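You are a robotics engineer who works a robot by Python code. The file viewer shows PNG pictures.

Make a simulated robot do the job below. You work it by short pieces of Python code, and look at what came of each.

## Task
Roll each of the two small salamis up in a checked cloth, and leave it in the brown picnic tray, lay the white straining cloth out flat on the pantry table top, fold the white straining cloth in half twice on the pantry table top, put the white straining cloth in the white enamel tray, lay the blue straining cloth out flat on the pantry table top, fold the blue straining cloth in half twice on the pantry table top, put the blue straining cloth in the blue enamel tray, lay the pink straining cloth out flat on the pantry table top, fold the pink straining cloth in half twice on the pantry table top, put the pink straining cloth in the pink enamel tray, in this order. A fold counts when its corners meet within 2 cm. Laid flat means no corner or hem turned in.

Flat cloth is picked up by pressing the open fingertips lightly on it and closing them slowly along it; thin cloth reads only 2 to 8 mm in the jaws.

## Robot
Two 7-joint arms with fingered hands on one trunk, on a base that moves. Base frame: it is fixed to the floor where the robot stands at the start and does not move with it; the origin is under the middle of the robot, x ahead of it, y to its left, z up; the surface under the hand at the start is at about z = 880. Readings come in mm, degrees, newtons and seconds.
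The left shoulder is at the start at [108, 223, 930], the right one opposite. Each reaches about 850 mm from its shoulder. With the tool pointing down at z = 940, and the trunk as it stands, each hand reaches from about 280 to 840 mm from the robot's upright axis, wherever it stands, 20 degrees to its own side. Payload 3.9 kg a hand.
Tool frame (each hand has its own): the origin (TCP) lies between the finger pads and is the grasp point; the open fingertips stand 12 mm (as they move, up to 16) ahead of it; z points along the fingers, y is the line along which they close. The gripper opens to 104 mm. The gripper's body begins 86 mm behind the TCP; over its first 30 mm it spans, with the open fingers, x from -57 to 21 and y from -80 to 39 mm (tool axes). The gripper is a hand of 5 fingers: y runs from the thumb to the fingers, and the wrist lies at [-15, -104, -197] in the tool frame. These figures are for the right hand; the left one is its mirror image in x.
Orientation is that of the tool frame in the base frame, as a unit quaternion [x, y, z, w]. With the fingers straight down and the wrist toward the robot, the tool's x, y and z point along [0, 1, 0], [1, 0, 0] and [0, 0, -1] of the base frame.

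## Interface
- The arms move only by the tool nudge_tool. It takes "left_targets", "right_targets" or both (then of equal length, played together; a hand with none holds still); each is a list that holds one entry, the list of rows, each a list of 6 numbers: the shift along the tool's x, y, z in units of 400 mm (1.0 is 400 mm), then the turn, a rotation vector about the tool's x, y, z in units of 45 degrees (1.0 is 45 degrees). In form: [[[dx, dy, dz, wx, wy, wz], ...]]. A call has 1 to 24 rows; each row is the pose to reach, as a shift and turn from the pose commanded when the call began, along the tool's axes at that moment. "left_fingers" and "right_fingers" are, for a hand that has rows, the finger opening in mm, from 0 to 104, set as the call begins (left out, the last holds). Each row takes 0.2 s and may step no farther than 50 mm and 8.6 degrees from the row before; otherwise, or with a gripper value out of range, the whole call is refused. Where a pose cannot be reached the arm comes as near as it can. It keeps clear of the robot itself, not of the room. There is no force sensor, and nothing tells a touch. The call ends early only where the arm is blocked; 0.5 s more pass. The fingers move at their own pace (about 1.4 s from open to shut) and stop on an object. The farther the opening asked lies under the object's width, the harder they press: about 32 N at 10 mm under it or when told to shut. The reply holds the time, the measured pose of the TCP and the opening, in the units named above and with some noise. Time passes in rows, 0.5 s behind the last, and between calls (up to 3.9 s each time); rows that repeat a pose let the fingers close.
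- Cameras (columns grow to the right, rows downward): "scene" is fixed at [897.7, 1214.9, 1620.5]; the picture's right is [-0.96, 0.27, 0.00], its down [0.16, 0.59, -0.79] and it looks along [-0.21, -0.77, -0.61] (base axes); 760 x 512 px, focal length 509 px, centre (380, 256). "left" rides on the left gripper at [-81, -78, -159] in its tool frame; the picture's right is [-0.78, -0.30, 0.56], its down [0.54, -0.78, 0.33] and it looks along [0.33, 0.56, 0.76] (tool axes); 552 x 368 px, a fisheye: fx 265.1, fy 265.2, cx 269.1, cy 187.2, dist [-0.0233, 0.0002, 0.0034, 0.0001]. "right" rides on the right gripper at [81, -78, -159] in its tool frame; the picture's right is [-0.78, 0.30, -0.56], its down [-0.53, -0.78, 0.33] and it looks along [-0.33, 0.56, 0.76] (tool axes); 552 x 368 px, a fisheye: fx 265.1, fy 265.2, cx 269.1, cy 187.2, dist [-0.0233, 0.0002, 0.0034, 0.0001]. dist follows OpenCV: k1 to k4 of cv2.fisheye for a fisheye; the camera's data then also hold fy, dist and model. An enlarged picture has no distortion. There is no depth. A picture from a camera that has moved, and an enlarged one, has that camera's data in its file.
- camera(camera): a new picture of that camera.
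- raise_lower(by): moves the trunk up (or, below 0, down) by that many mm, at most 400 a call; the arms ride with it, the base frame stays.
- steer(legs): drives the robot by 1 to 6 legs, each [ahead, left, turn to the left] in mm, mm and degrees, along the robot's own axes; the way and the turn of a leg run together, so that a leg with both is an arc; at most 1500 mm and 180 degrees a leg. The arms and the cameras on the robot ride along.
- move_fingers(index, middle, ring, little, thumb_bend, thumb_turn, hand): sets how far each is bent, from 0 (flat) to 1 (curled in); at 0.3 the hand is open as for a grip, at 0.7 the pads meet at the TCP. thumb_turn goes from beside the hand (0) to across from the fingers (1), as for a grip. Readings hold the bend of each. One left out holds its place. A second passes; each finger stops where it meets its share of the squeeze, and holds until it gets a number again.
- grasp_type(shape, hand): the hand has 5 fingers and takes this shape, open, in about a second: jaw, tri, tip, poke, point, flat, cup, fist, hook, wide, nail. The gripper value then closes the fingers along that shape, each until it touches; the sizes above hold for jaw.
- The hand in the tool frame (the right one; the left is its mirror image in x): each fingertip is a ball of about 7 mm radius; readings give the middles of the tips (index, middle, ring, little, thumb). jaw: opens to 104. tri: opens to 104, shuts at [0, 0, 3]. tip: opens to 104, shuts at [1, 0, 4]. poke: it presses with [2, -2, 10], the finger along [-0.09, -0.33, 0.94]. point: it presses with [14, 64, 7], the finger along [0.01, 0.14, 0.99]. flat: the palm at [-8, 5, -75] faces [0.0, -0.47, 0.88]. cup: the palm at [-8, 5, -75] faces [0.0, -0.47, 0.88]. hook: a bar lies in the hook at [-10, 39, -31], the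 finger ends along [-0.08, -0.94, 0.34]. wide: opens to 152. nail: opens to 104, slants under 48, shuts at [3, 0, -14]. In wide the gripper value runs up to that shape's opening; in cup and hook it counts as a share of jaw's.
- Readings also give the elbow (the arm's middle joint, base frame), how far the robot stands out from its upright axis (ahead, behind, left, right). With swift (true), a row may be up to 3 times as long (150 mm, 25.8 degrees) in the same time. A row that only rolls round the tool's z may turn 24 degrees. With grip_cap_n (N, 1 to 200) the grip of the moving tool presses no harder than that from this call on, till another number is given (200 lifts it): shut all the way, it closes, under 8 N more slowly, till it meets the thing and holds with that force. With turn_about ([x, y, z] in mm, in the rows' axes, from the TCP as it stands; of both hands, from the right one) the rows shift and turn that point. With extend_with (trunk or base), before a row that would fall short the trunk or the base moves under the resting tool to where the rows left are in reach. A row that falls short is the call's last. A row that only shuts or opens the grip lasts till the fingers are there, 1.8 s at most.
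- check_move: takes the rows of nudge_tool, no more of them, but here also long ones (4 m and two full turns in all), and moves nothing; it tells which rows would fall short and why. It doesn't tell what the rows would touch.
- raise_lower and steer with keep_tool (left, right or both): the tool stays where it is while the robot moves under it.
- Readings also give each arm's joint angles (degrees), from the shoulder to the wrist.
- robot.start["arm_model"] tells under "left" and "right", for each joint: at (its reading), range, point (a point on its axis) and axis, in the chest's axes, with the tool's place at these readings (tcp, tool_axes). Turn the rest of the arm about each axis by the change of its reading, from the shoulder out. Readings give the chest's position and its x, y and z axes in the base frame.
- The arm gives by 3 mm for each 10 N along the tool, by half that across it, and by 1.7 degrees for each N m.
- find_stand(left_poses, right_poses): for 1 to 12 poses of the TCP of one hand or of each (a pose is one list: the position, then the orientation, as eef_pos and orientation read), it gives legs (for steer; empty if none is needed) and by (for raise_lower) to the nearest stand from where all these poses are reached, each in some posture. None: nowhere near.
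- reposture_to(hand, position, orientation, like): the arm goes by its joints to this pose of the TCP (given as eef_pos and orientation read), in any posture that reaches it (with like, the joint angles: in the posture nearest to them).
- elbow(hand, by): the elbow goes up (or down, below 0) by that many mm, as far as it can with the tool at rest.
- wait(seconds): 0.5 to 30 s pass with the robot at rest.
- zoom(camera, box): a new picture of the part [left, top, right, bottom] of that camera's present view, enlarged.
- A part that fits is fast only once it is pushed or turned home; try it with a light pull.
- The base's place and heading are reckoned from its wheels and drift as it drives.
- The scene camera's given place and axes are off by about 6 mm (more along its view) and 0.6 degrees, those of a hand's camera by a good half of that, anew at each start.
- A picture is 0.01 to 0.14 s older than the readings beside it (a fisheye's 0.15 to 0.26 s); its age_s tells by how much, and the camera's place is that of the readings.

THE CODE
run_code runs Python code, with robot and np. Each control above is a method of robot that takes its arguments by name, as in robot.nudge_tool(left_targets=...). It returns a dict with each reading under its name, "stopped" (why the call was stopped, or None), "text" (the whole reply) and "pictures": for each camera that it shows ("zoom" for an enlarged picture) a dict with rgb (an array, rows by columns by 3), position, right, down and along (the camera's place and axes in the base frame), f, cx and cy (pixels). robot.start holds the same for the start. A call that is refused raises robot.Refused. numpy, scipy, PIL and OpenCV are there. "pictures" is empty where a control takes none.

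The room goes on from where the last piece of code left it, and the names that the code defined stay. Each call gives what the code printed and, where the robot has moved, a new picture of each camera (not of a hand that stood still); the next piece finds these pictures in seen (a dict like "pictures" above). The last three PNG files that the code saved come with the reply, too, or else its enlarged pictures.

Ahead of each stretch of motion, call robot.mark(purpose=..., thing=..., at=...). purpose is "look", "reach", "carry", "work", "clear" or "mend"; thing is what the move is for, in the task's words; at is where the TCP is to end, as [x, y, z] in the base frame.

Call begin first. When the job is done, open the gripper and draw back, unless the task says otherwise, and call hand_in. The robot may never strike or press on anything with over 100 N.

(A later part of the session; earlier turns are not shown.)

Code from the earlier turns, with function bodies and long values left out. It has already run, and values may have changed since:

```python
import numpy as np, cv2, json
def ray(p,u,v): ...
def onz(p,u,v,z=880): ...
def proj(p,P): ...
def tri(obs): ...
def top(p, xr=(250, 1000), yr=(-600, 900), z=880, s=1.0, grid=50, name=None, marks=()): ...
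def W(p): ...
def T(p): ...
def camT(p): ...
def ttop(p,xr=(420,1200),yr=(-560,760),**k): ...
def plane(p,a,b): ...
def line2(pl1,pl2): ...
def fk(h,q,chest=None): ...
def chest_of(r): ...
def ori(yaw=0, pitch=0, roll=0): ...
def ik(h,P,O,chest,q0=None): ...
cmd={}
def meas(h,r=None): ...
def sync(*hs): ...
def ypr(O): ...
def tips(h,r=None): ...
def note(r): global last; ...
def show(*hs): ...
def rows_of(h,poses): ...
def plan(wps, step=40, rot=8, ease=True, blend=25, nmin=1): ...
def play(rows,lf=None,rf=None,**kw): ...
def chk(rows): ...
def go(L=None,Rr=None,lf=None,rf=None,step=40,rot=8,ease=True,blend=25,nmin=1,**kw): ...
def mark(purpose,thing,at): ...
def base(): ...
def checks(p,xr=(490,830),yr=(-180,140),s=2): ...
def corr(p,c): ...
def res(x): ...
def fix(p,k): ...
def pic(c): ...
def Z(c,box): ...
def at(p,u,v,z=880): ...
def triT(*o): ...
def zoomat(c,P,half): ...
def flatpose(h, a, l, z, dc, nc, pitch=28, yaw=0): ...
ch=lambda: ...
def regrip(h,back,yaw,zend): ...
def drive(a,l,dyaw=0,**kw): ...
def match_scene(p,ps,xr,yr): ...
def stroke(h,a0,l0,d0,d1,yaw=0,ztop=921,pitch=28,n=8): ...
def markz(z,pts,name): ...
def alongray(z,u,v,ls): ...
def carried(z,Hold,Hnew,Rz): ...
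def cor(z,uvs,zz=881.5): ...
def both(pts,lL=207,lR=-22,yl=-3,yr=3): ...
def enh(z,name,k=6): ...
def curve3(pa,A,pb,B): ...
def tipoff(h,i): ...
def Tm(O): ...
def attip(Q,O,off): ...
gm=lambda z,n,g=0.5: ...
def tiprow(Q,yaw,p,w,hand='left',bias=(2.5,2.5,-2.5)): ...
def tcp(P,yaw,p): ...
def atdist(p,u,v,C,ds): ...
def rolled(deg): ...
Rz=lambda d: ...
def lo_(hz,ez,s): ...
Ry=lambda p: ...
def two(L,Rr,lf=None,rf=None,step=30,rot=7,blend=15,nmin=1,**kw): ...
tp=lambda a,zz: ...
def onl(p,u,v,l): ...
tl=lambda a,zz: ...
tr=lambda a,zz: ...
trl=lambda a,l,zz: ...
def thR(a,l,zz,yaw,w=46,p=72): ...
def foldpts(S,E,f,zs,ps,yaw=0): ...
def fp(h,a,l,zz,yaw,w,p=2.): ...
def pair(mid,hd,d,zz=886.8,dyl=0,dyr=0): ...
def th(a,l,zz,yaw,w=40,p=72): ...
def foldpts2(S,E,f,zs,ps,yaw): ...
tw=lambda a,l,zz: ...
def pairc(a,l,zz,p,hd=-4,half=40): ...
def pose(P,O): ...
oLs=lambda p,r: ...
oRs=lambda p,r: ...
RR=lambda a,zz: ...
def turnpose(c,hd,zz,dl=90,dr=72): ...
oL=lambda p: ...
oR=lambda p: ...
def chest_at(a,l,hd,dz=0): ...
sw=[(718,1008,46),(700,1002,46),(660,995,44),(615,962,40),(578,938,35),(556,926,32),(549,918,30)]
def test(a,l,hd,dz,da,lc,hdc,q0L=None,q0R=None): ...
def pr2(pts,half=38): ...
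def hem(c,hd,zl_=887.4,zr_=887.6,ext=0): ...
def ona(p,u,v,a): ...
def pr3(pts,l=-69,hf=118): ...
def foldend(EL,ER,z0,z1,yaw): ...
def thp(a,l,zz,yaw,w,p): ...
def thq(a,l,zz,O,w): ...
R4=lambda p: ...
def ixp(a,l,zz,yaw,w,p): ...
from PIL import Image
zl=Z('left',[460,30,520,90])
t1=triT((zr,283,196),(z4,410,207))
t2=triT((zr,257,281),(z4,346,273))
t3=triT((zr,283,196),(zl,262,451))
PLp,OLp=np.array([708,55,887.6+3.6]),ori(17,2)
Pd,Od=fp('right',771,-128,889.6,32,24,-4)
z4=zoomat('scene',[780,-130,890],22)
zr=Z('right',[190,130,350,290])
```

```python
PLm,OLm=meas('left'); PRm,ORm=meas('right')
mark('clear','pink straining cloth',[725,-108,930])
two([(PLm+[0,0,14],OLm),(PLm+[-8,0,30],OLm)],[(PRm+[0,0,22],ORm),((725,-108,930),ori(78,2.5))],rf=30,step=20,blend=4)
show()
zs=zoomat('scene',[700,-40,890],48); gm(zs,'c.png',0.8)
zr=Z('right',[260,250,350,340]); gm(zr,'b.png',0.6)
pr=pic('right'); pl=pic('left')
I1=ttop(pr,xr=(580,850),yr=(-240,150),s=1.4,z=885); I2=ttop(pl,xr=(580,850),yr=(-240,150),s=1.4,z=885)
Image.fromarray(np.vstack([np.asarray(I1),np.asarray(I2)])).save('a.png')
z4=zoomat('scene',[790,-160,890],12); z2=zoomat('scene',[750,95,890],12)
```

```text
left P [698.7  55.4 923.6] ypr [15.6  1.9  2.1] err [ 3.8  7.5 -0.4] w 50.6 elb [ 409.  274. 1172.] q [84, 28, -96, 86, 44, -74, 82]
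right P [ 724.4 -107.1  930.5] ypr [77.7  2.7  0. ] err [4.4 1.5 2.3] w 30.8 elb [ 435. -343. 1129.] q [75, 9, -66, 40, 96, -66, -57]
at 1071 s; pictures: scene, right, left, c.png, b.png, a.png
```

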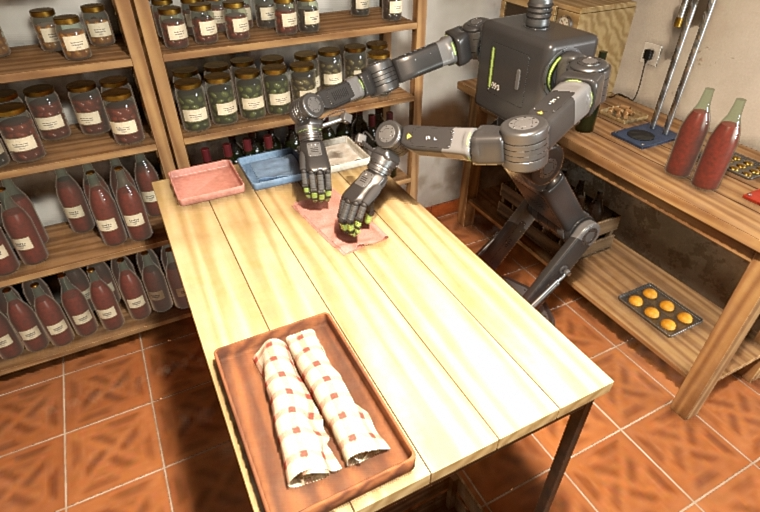

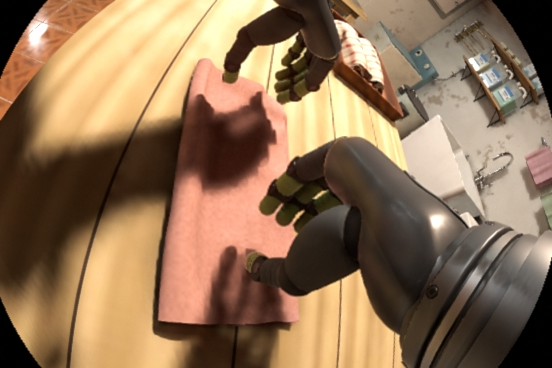

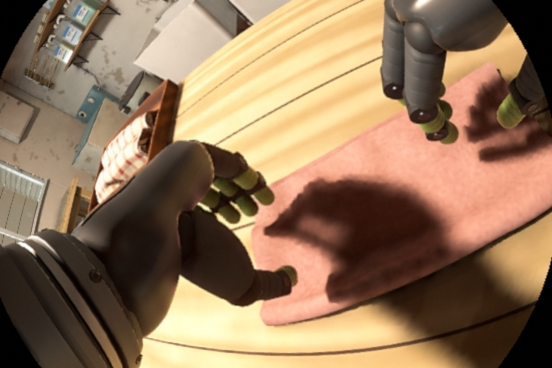

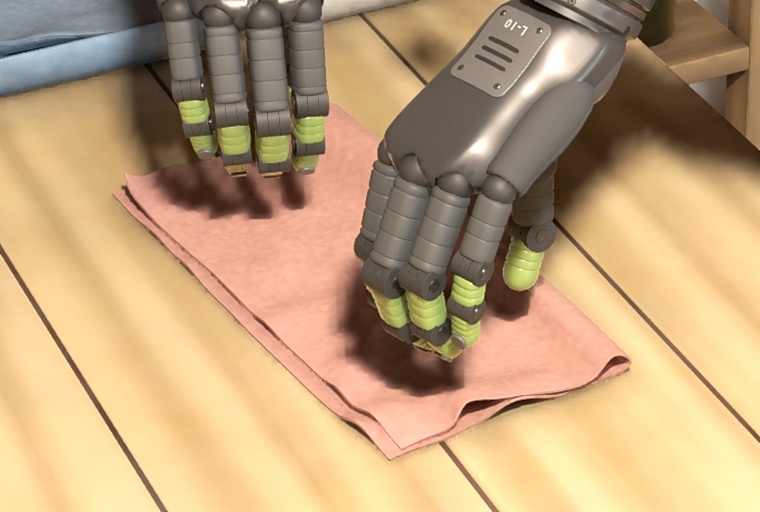

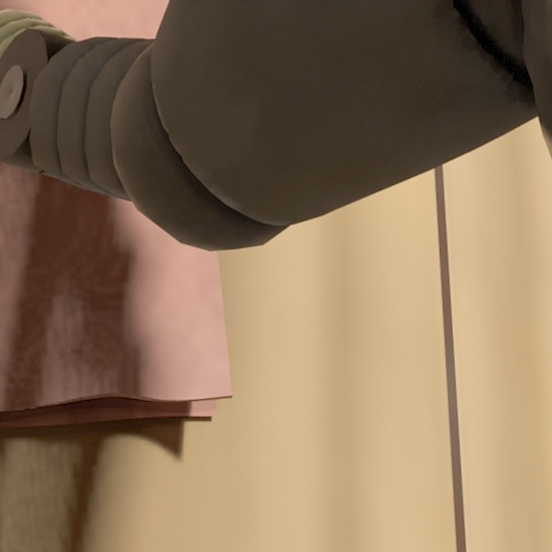

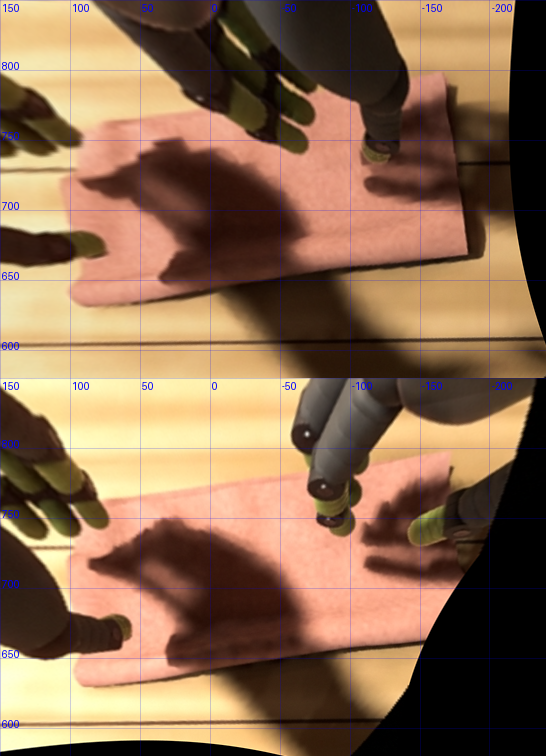

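```python
def turnp(c,hd,zz,dl=90,dr=72,off=20):
    u=np.array([np.cos(np.radians(hd)),np.sin(np.radians(hd))]); c=np.array(c,float)
    return (np.r_[c+u*dl,zz+3.6],ori(hd-81,2)),(np.r_[c-u*dr,zz+3.3],ori(hd-off,2.5))
BL=np.array([4,7.3,-0.2]); BR=np.array([4.4,1,2.3])
c0=np.array([714,-37.]); c1=np.array([606,-75.]); h0=98.3
l0,r0=turnp(c0,h0,887.4)
mark('work','pink straining cloth',[606,-75,891])
two([(l0[0]+[0,0,12],l0[1]),l0],[(r0[0]+[0,0,14],r0[1]),r0],step=16,blend=3)
print(tips('left').round(1),tips('right').round(1))
Lw=[];Rw=[]
for f_ in np.linspace(0,1,9)[1:]:
    l_,r_=turnp(c0+(c1-c0)*f_,h0*(1-f_),887.4); Lw.append(l_);Rw.append(r_)
two(Lw,Rw,step=22,rot=6,blend=0)
show(); print(tips('left').round(1),tips('right').round(1))
zs=zoomat('scene',[600,-70,890],52); gm(zs,'c.png',0.8)
pr=pic('right'); pl=pic('left')
I1=ttop(pr,xr=(430,780),yr=(-200,50),s=1.5,z=884); I2=ttop(pl,xr=(430,780),yr=(-200,50),s=1.5,z=884)
Image.fromarray(np.hstack([np.asarray(I1),np.asarray(I2)])).save('a.png')
```

```text
[[734.7  55.5 891.6]
 [727.5  71.5 891.8]
 [723.5  87.7 894.2]
 [721.  102.1 908. ]
 [667.8  41.8 889.9]] [[ 721.6  -84.9  891.5]
 [ 738.1  -88.2  891.3]
 [ 754.2  -91.7  895.6]
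 [ 769.   -92.2  907.2]
 [ 717.8 -129.7  890.3]]
left P [695.9 -75.9 893.2] ypr [-81.3   0.9   0.2] err [3.9 6.4 2. ] w 49.2 elb [ 430.  182. 1131.] q [76, 12, -83, 46, 109, -59, -59]
right P [535.4 -73.7 892.5] ypr [-20.3   2.7   0.2] err [5.8 2.3 4.1] w 20.7 elb [ 386. -344. 1031.] q [56, 10, -77, 104, 17, -111, 96]
[[ 694.7 -107.6  888.8]
 [ 711.4 -105.1  890.2]
 [ 728.1 -103.5  892.4]
 [ 742.9 -103.2  906. ]
 [ 690.9  -42.9  889.9]] [[ 553.7  -74.8  888.8]
 [ 546.8  -90.4  889.5]
 [ 536.4 -103.1  892.7]
 [ 533.5 -118.4  905.4]
 [ 520.6  -70.   890.1]]
at 1077 s; pictures: scene, right, left, c.png, a.png
```

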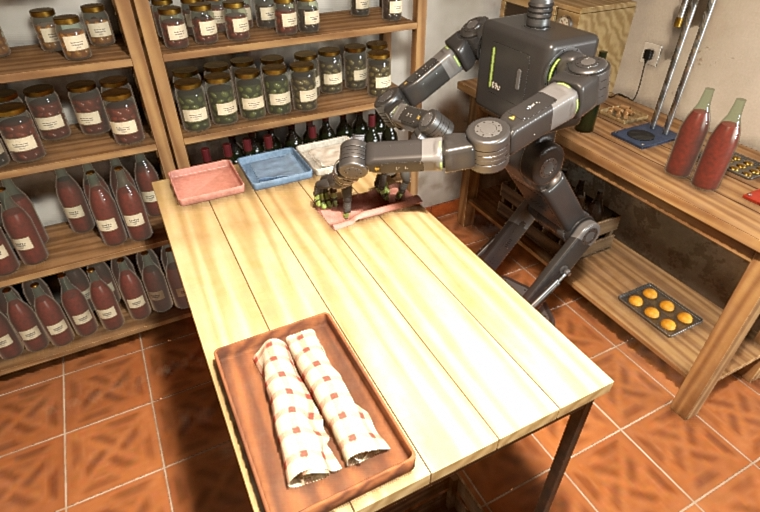

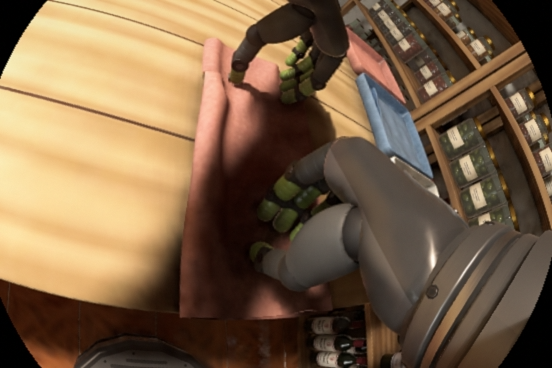

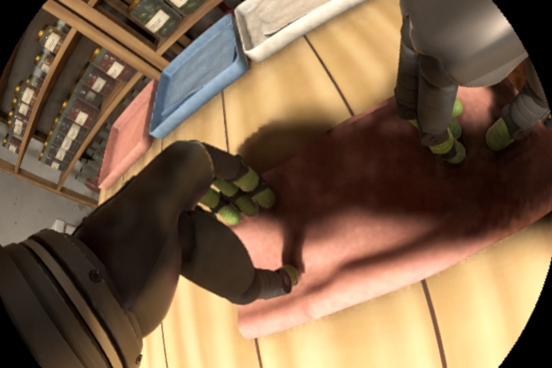

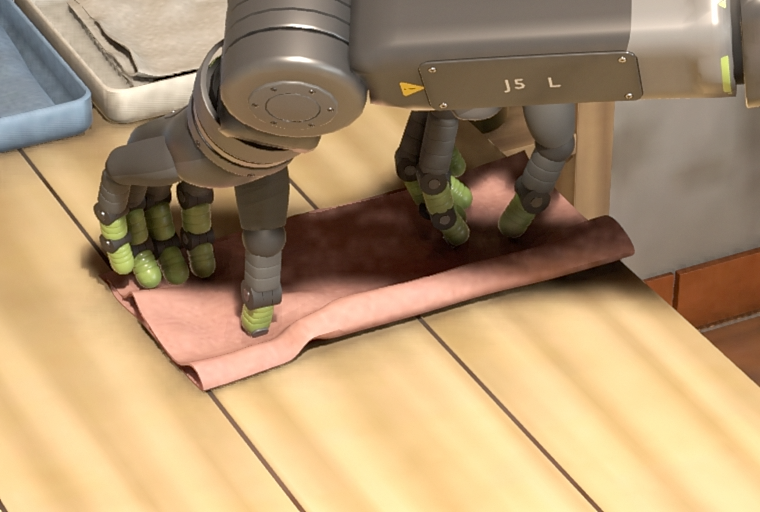

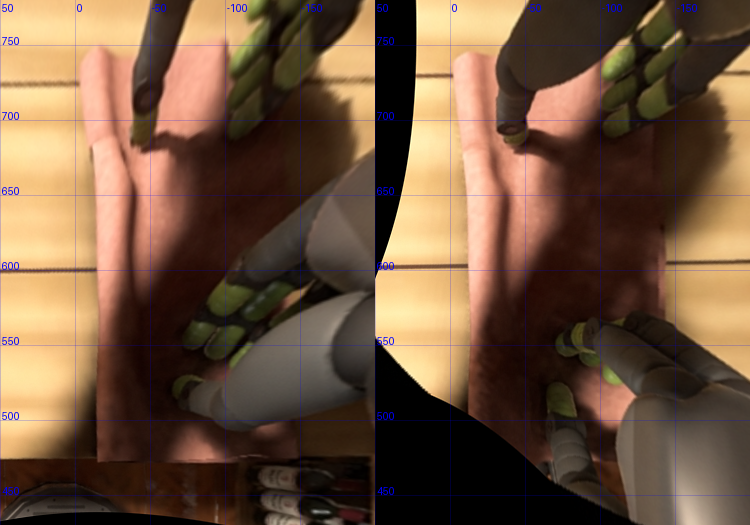

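```python
PLc,OLc=cmd['left']; PRc,ORc=cmd['right']
go([(PLc+[-23,0,0],OLc)],[(PRc+[-24,0,0],ORc)],step=12)
pr=pic('right'); zr=Z('right',[150,250,370,368]); gm(zr,'b.png',0.6)
zs=zoomat('scene',[590,-70,890],52); gm(zs,'c.png',0.8)
show()
```

```text
left P [674.  -75.6 892.6] ypr [-81.5   0.9   0.4] err [5.  6.7 1.4] w 49.2 elb [ 425.  208. 1129.] q [76, 16, -84, 56, 106, -57, -53]
right P [509.3 -74.5 892.1] ypr [-20.4   2.9   0.4] err [3.7 1.5 3.7] w 20.7 elb [ 384. -347. 1022.] q [55, 10, -78, 108, 16, -114, 97]
at 1078 s; pictures: scene, right, left, b.png, c.png
```

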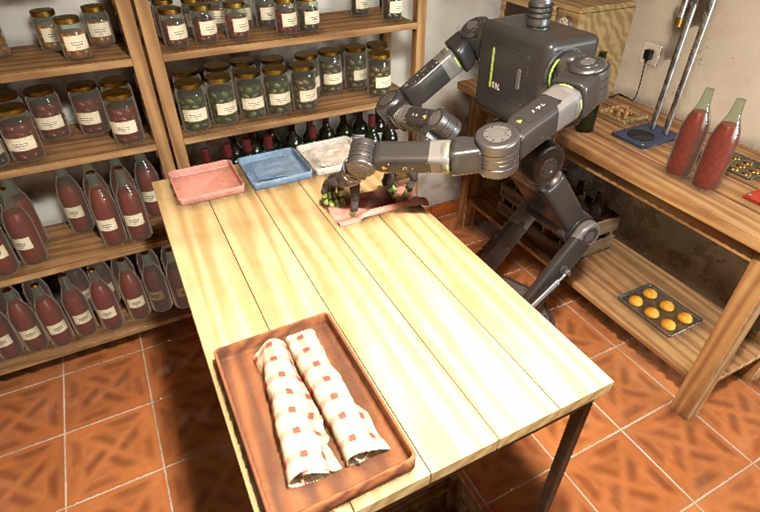

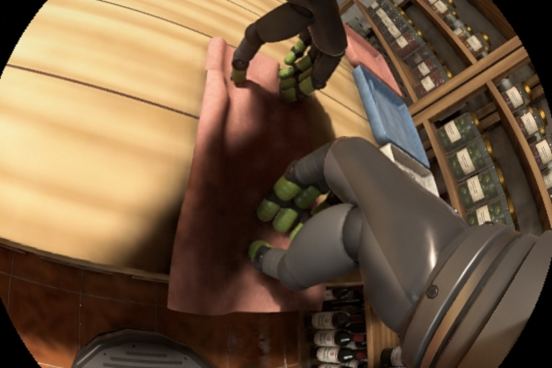

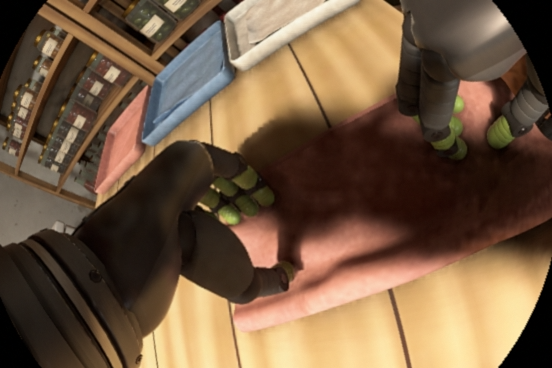

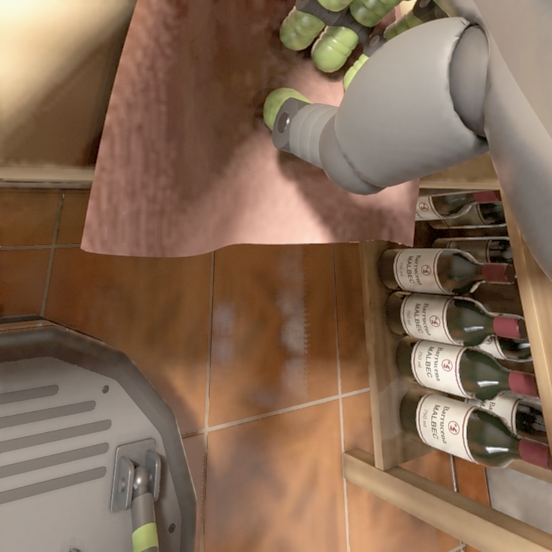

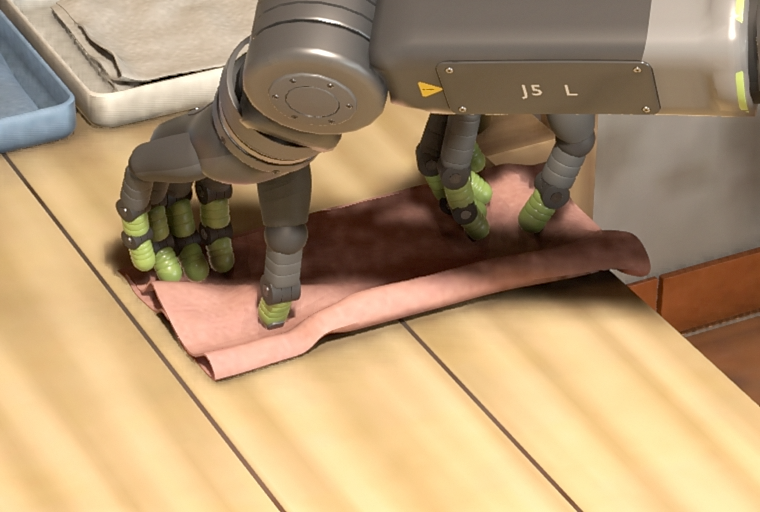

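```python
print(cor(zr,[(81,248),(250,243),(413,246)],880),cor(zr,[(81,248)],892),'edge',cor(zr,[(40,166),(450,173)],880)); print(triT((zr,81,248),(zs,649,270)))
YL,YR=-24,24
lL,lR=-30,-127
BL=np.array([4,8,0]); BR=np.array([3.5,1.5,2])
mark('reach','pink straining cloth',[465,-78,893])
Lw=[((672,-70,925),ori(-76,3)),((570,-10,955),ori(-40,18)),((475,lL+14,938),ori(-24,40)),((428,lL+6,897),ori(-24,66)),th(428,lL+2,846,-24,44)]
Rw=[((509,-80,920),ori(-15,4)),((490,-135,945),ori(10,22)),((465,lR-16,935),ori(22,44)),((428,lR-6,897),ori(24,66)),th(428,lR-2,846,24,44)]
two(Lw,Rw,lf=44,rf=44,step=32)
show(); print(tips('left').round(1)); print(tips('right').round(1))
zs=zoomat('scene',[490,-75,885],40); gm(zs,'c.png',0.8)
zl=Z('left',[210,150,410,330]); zr=Z('right',[130,150,330,330]); gm(zl,'a.png',0.6); gm(zr,'b.png',0.6)
```

```text
[[ 454.8   -7.9]
 [ 454.6  -62.4]
 [ 451.5 -139.2]] [[455.   -5.2]] edge [[ 476.1    6.8]
 [ 481.1 -168.4]]
(array([453.8,  -7.7, 877.6]), [1.2, 1.2])
left P [434.1 -26.9 874.4] ypr [-24.6  71.4   0.8] err [ 4.5 11.6 -0.6] w 44.1 elb [177. 347. 967.] q [14, 44, -84, 110, -105, -65, 124]
right P [ 435.  -124.7  875. ] ypr [23.5 72.2 -0.3] err [4.9 3.3 2. ] w 44.2 elb [ 279. -490.  985.] q [38, 36, -114, 108, -90, -87, 119]
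[[442.8 -38.1 900. ]
 [450.7 -22.2 900.9]
 [455.1  -5.4 902.9]
 [450.   11.1 907.7]
 [428.3 -23.7 845.2]]
[[ 444.4 -114.6  901.6]
 [ 450.9 -129.2  901.5]
 [ 454.9 -145.9  902.6]
 [ 449.7 -162.6  909.2]
 [ 429.1 -127.3  845. ]]
at 1082 s; pictures: scene, right, left, c.png, a.png, b.png
```

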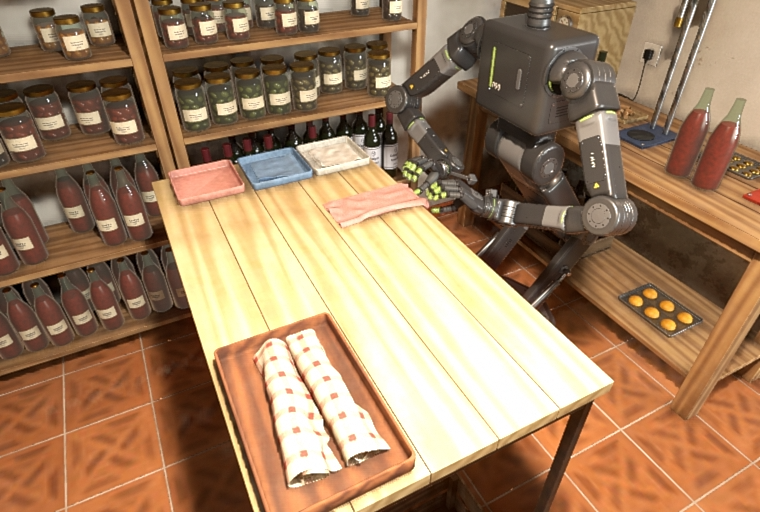

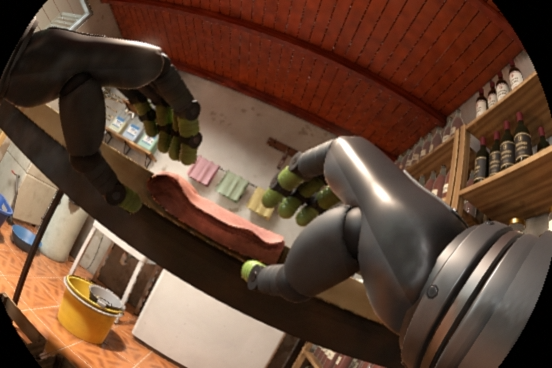

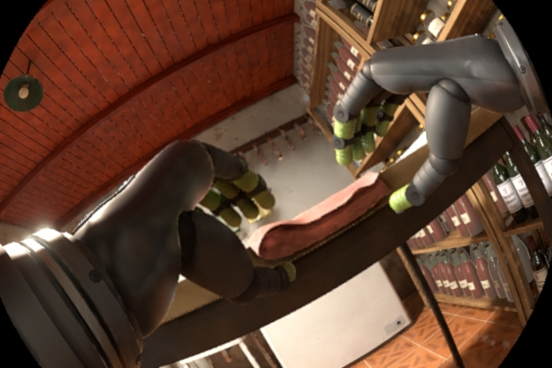

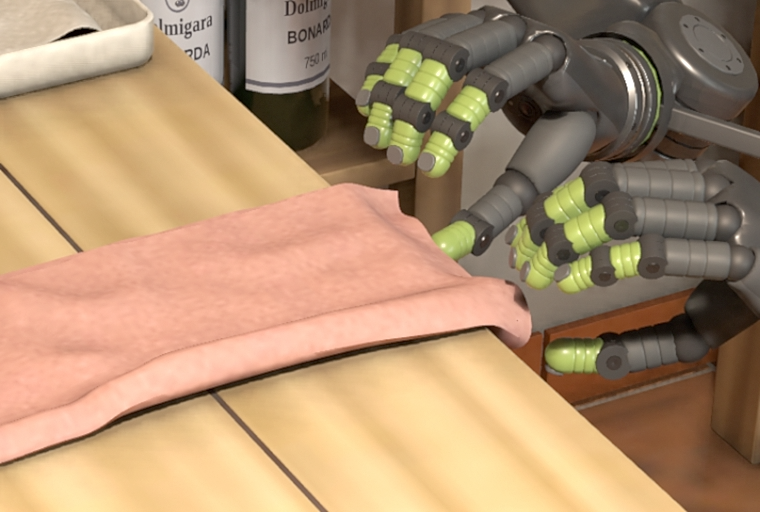

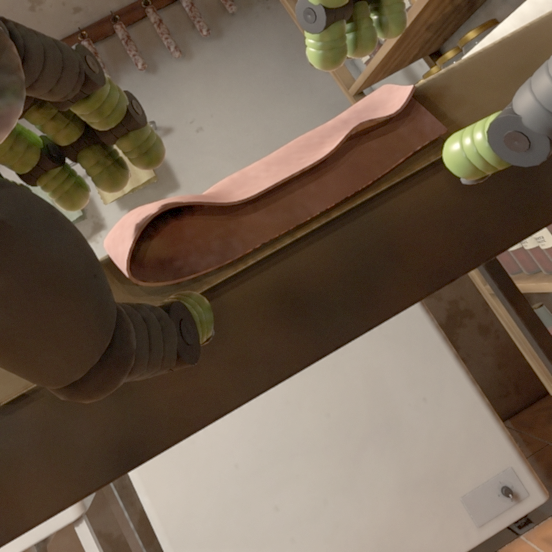

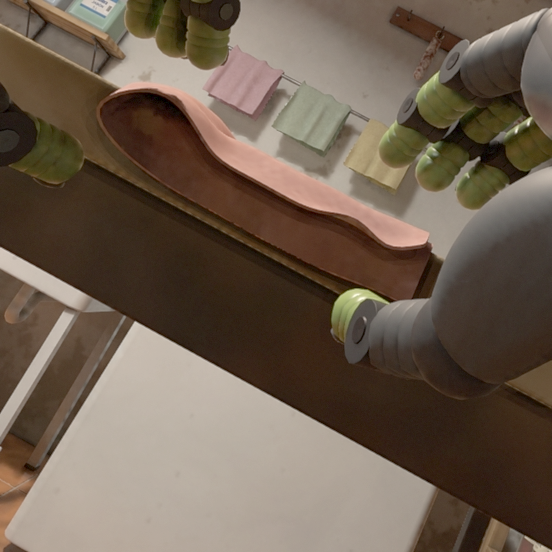

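```python
print(triT((zl,448,131),(zr,411,303)), triT((zl,413,87),(zr,430,241)))
print(curve3(zl,[(130,270),(145,283),(170,285),(220,268)],zr,[(98,108),(105,128),(125,157),(150,180),(190,203),(220,220),(300,262),(380,293)]).round(1))
for uv in [(145,283),(170,285),(220,268),(290,228),(380,180),(448,131)]: print('L',ona(zl,*uv,461))
for uv in [(125,157),(150,180),(220,220),(300,262),(380,293)]: print('R',ona(zr,*uv,464))
print(triT((zl,135,275),(zs,520,347)))
```

```text
(array([ 465.2, -145.1,  857.8]), [2.0, 2.0]) (array([ 458. , -140.7,  878.8]), [2.7, 2.7])
[[453.2 -13.8 867.2   0.1]
 [470.8 -15.3 861.7   0. ]
 [484.3 -22.9 856.9   0. ]
 [456.7 -42.2 853.5   0.6]]
L [461.  -15.9 861.2]
L [461.  -23.6 856.3]
L [461.  -42.5 852.9]
L [461.  -72.1 853.1]
L [ 461.  -110.4  852.3]
L [ 461.  -142.8  855.7]
R [464.  -27.6 857.1]
R [464.  -40.3 854.1]
R [464.  -70.2 853.5]
R [ 464.  -103.   853.9]
R [ 464.  -133.6  857.6]
(array([454.2, -13.6, 863.7]), [1.6, 1.6])
at 1082 s; pictures: none, as the robot has not moved
```

```python
lL,lR=-25,-128
BL=np.array([4.5,11.3,-0.6]); BR=np.array([4.9,3.3,2])
two([th(436,lL,842,-24,44),th(464,lL,842.5,-24,44),th(464.5,lL,853,-24,44),th(464,lL,868,-24,44)],[th(436,lR,842,24,44),th(468.5,lR,842.5,24,44),th(469,lR,853,24,44),th(468,lR,868,24,44)],step=14,blend=3)
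show(); print(tips('left').round(1)); print(tips('right').round(1))
zs=zoomat('scene',[490,-75,885],40); gm(zs,'c.png',0.8)
zl=Z('left',[210,150,410,330]); zr=Z('right',[130,150,330,330]); gm(zl,'a.png',0.6); gm(zr,'b.png',0.6)
```

```text
left P [469.6 -28.7 896.2] ypr [-24.6  71.2   0.9] err [ 4.6 10.1 -1.4] w 44.1 elb [192. 345. 971.] q [18, 44, -81, 112, -100, -61, 123]
right P [ 472.6 -126.9  896.8] ypr [23.7 72.1 -0.2] err [3.9 2.  1.8] w 44.4 elb [ 294. -493. 1003.] q [43, 37, -112, 110, -85, -83, 120]
[[478.4 -39.9 921.8]
 [486.3 -24.1 922.7]
 [490.7  -7.3 924.7]
 [485.6   9.2 929.6]
 [463.8 -25.4 867. ]]
[[ 482.1 -116.7  923.3]
 [ 488.7 -131.3  923.2]
 [ 492.7 -148.   924.4]
 [ 487.5 -164.7  930.9]
 [ 466.6 -129.5  866.9]]
at 1084 s; pictures: scene, right, left, c.png, a.png, b.png
```

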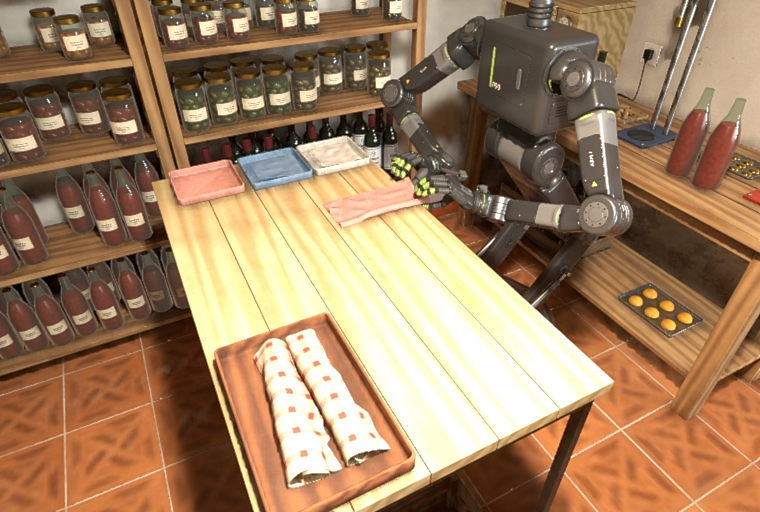

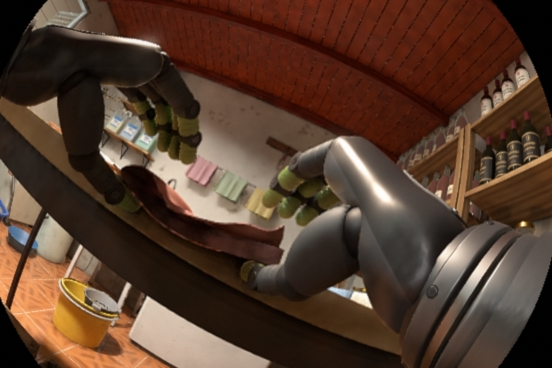

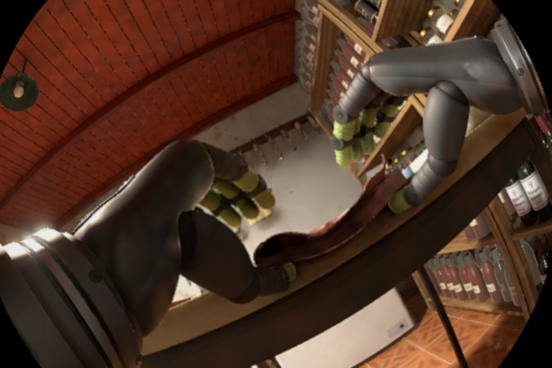

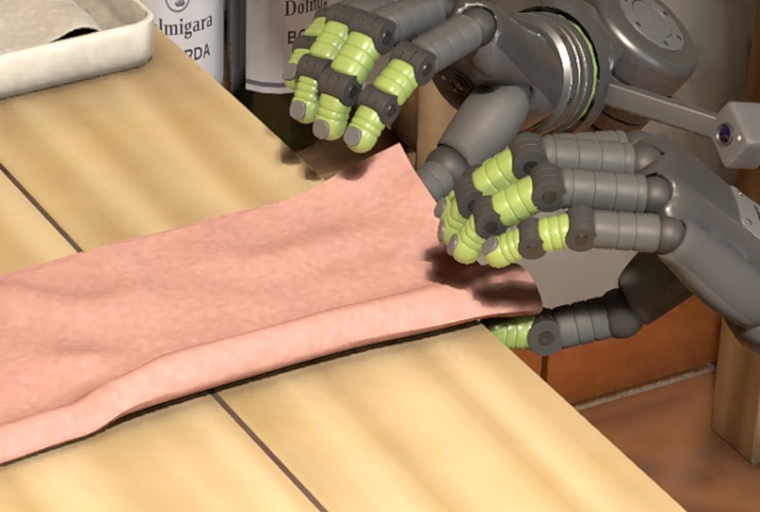

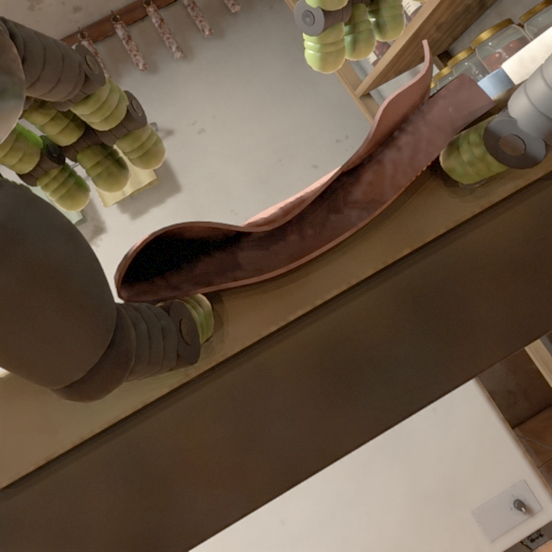

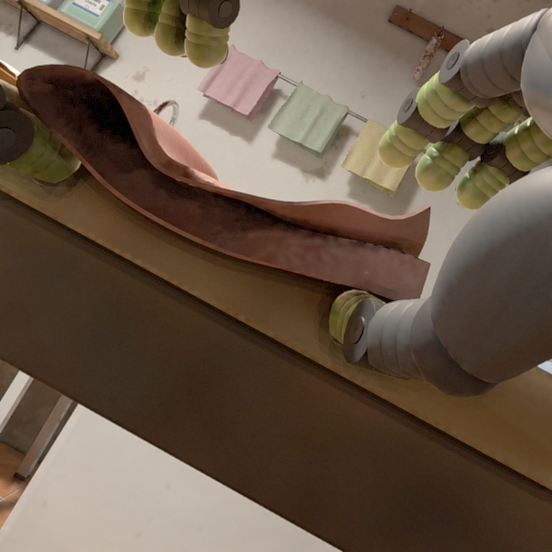

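```python
BL=np.array([4.4,10.5,-1]); BR=np.array([4,2,2])
two([((465.5,-27,894),ori(-24,72))],[((468,-127,895),ori(24,72))],lf=0,rf=0,nmin=5,grip_cap_n=10)
show(); print(tips('left').round(1)); print(tips('right').round(1))
zs=zoomat('scene',[590,-75,885],48); gm(zs,'c.png',0.8)
zl=Z('left',[210,150,410,330]); zr=Z('right',[130,150,330,330]); gm(zl,'a.png',0.6); gm(zr,'b.png',0.6)
```

```text
left P [465.5 -27.5 894. ] ypr [-24.6  71.3   0.8] err [ 4.4 10.  -1. ] w 11.7 elb [189. 347. 972.] q [17, 44, -81, 112, -100, -61, 123]
right P [ 469.2 -127.3  894.6] ypr [23.8 72.2 -0.2] err [5.2 1.7 1.6] w 8.5 elb [ 291. -496.  999.] q [42, 37, -112, 110, -86, -83, 120]
[[470.7 -36.6 907.1]
 [476.2 -20.4 901.1]
 [479.1  -2.1 899.5]
 [476.2  13.6 909.6]
 [464.1 -26.8 880.2]]
[[ 472.8 -119.   901.4]
 [ 479.8 -134.9  900.9]
 [ 482.  -151.6  899.4]
 [ 478.9 -169.   908.5]
 [ 468.6 -128.   878.7]]
at 1087 s; pictures: scene, right, left, c.png, a.png, b.png
```

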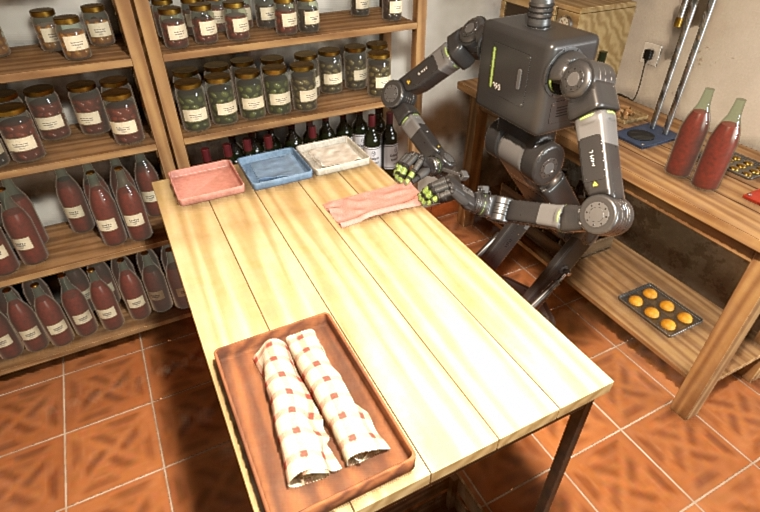

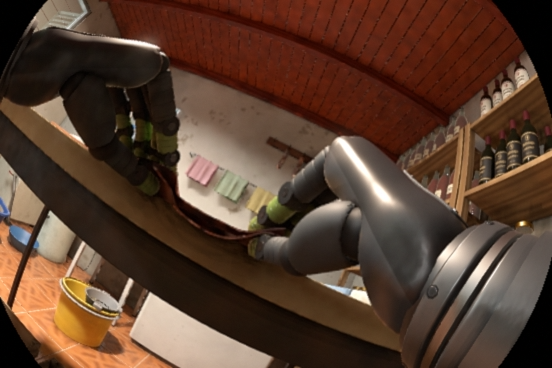

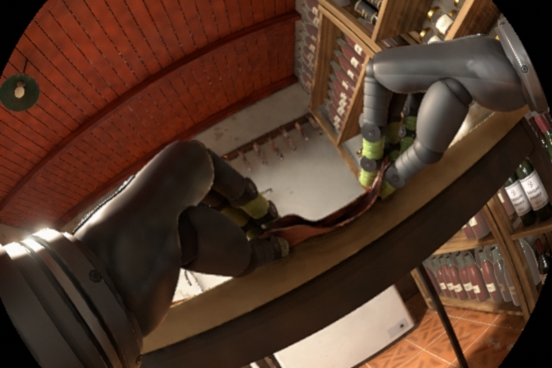

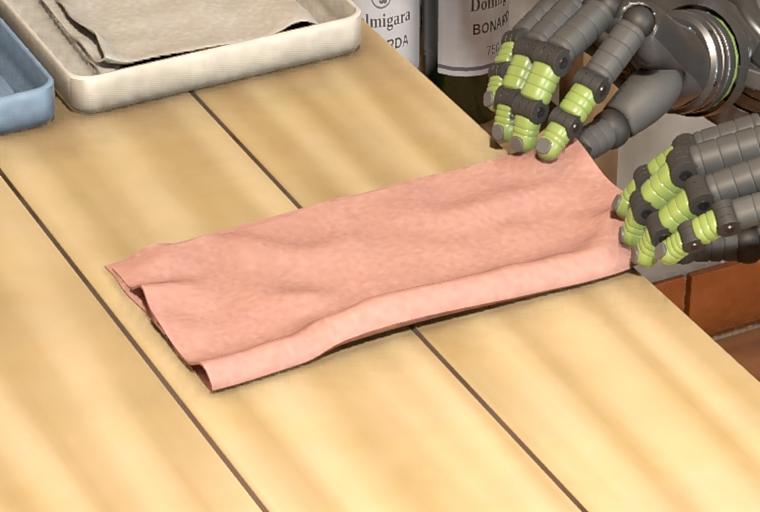

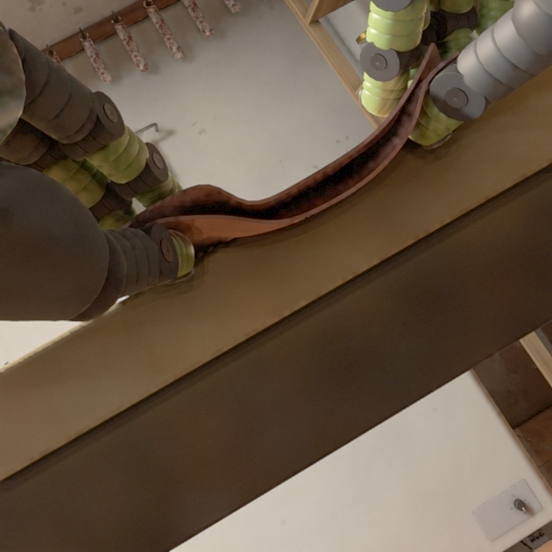

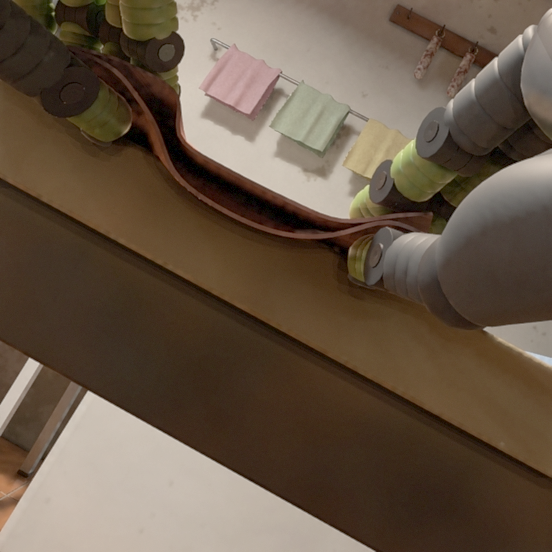

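```python
print(cor(zs,[(105,267),(213,391)]))
show()
z1=zoomat('scene',[590,-75,882],70)
p=pic('scene')
from PIL import Image
Image.fromarray(z1['rgb']).save('a.png'); Image.fromarray(p['rgb']).save('b.png')
print(BL,BR,YL,YR,sw)
```

```text
[[ 718.8 -134.6]
 [ 714.3   -5.1]]
left P [465.5 -27.5 894. ] ypr [-24.6  71.3   0.8] err [ 4.4 10.  -1. ] w 11.7 elb [189. 347. 972.] q [17, 44, -81, 112, -100, -61, 123]
right P [ 469.2 -127.3  894.6] ypr [23.8 72.2 -0.2] err [5.2 1.7 1.6] w 8.5 elb [ 291. -496.  999.] q [42, 37, -112, 110, -86, -83, 120]
[ 4.4 10.5 -1. ] [4 2 2] -24 24 [(718, 1008, 46), (700, 1002, 46), (660, 995, 44), (615, 962, 40), (578, 938, 35), (556, 926, 32), (549, 918, 30)]
at 1087 s; pictures: a.png, b.png
```

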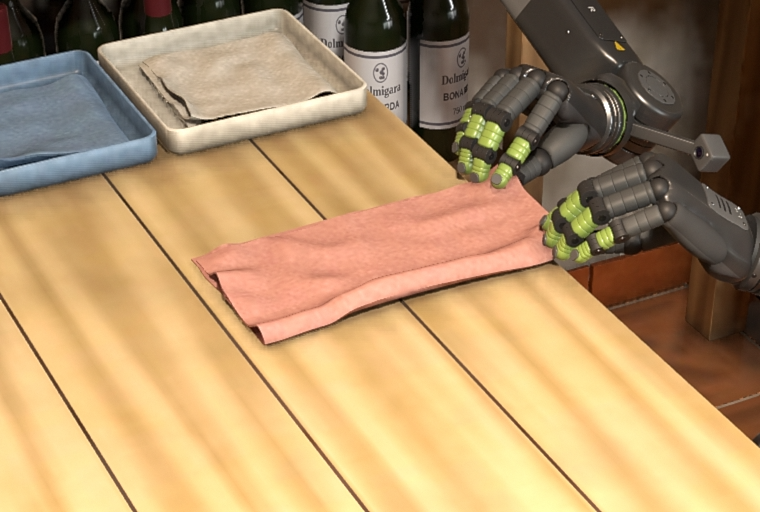

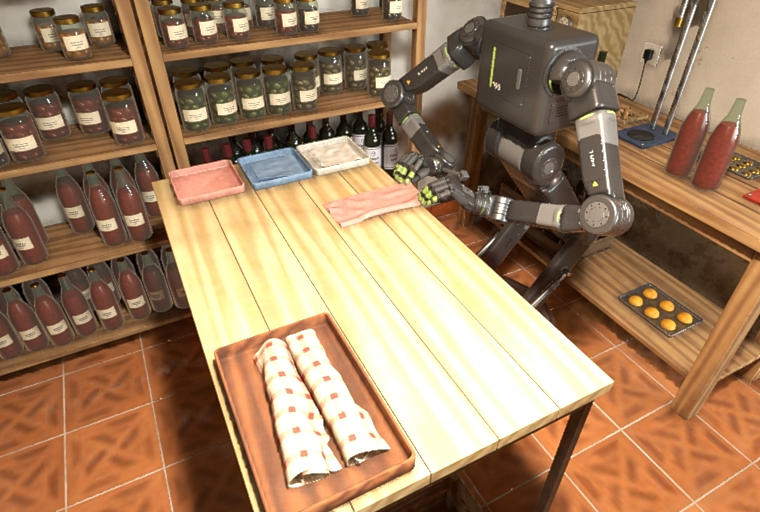

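```python
z2=zoomat('scene',[715,-70,882],28)
Image.fromarray(z2['rgb']).save('a.png')
pl=pic('left'); pr=pic('right')
Image.fromarray(np.hstack([pl['rgb'],pr['rgb']])).save('b.png')
```

```text
at 1087 s; pictures: a.png, b.png
```

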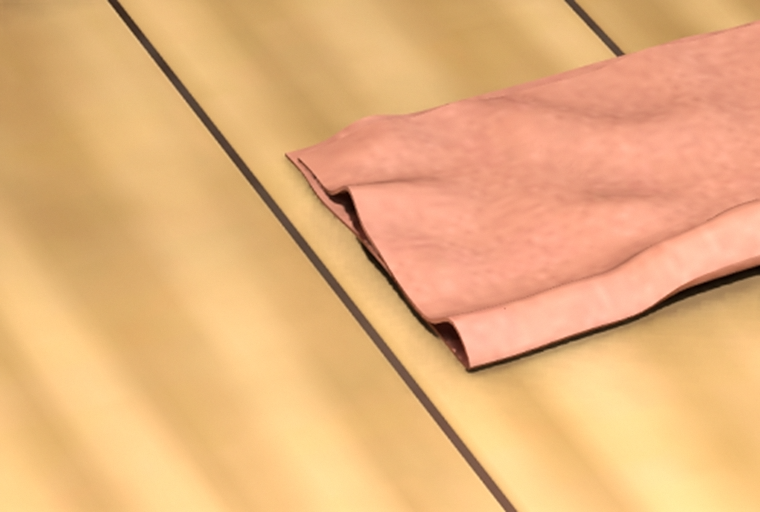

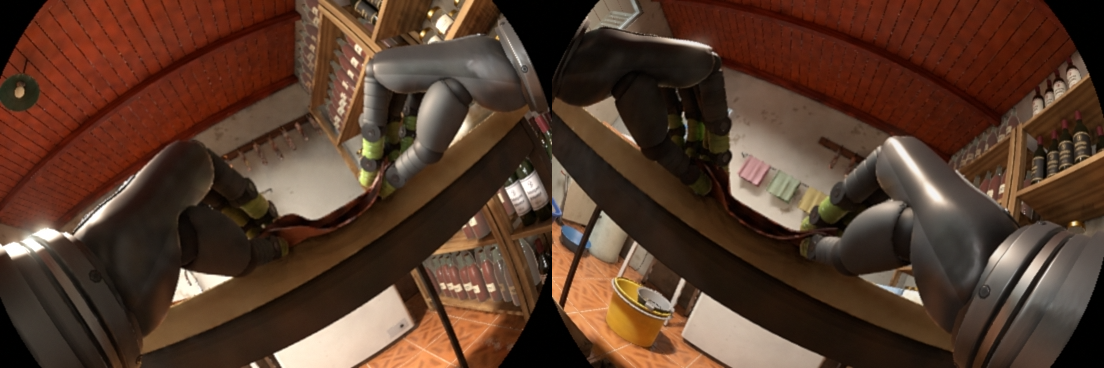

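```python
print(cor(z2,[(286,155),(299,159),(470,369)]))
SL=(465.5,-27.5); SR=(469.2,-127.3); EL=np.array([696.,-22.5]); ER=np.array([700.,-120.])
f=[.02,.18,.46,.75,.86]; zsq=[915,954,966,941,926]; ps=[62,38,8,-10,-15]
Lw=foldpts2(SL,EL,f,zsq,ps,-24); Rw=foldpts2(SR,ER,f,zsq,ps,24)
BL=np.array([4.2,8,-1.]); BR=np.array([4.4,0.8,2.2])
mark('work','pink straining cloth (second fold)',Lw[-1][0])
two(Lw,Rw,step=26)
show()
z1=zoomat('scene',[660,-75,895],45)
pl=pic('left'); pr=pic('right')
Image.fromarray(z1['rgb']).save('a.png')
Image.fromarray(np.hstack([pl['rgb'],pr['rgb']])).save('b.png')
```

```text
[[ 718.6 -135.2]
 [ 716.  -131.3]
 [ 714.7   -5. ]]
left P [665.1 -23.3 926.4] ypr [ -1.9 -14.7 -22.9] err [ 5.6  7.9 -0.6] w 0.0 elb [ 392.  284. 1104.] q [68, 30, -70, 80, 69, -63, 49]
right P [ 667.2 -120.1  925.3] ypr [  1.1 -14.5  23.9] err [4.  1.7 1.5] w 0.0 elb [ 412. -444. 1174.] q [84, 28, -96, 79, 81, -48, 58]
at 1092 s; pictures: scene, right, left, a.png, b.png
```

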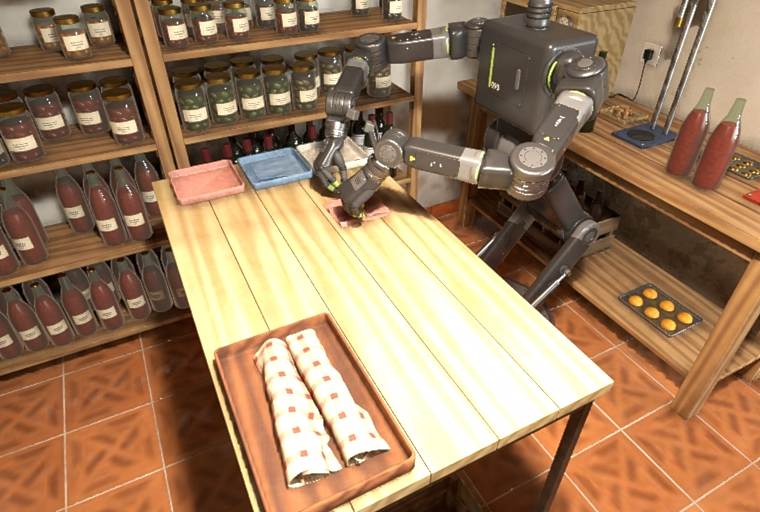

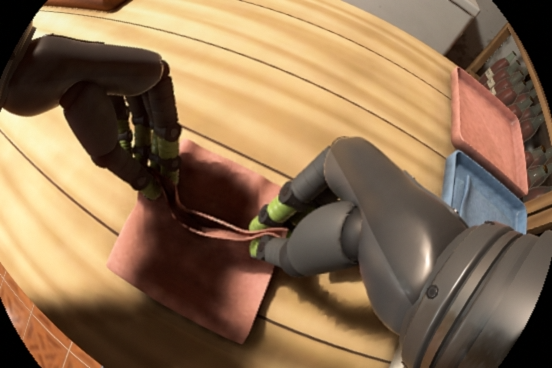

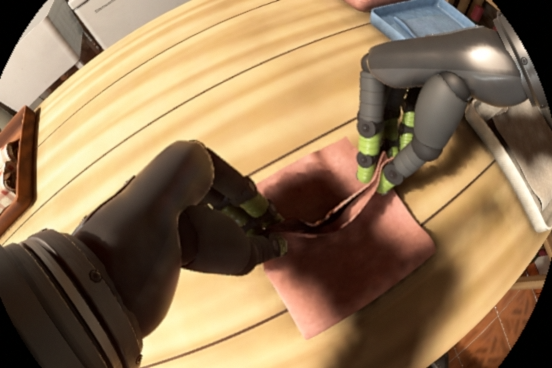

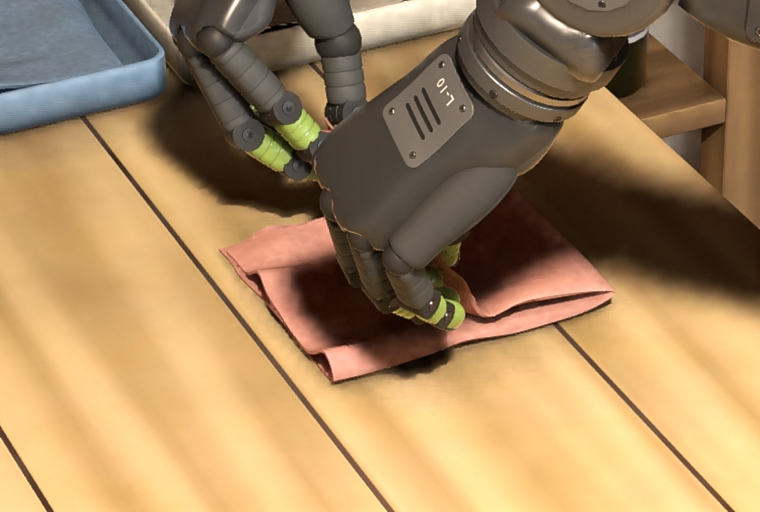

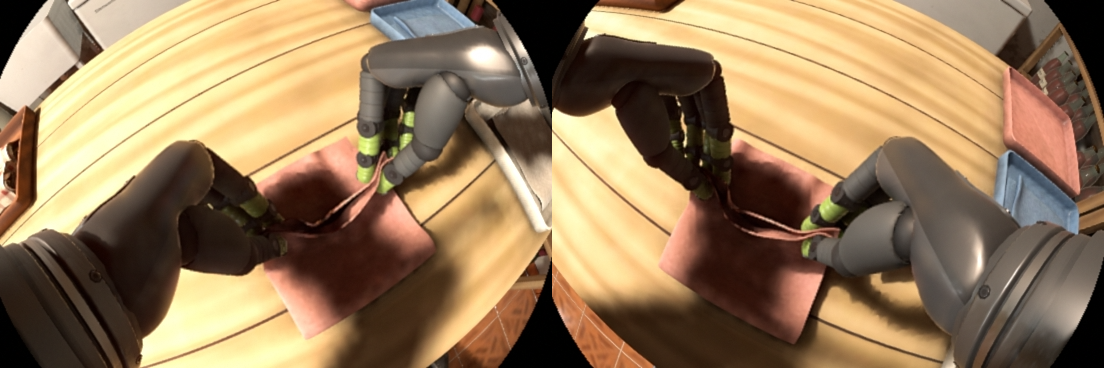

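```python
print(cor(z1,[(220,251),(333,381),(612,299),(612,292)]))
print(tips('left').round(1)); print(tips('right').round(1))
za=zoomat('left',[668,-125,915],45); zb=zoomat('right',[668,-25,915],45)
Image.fromarray(za['rgb']).save('a.png'); Image.fromarray(zb['rgb']).save('b.png')
```

```text
[[ 718.7 -134.3]
 [ 714.4   -6.9]
 [ 569.8  -10.8]
 [ 566.9  -16.2]]
[[669.2 -31.3 922.6]
 [666.  -14.6 917.3]
 [666.2   2.1 915.8]
 [670.5  19.3 920.6]
 [655.4 -23.5 924.8]]
[[ 668.2 -112.2  923.5]
 [ 666.7 -128.5  916.3]
 [ 667.3 -144.3  913.1]
 [ 673.1 -163.5  918.8]
 [ 656.1 -119.7  923.8]]
at 1094 s; pictures: a.png, b.png
```

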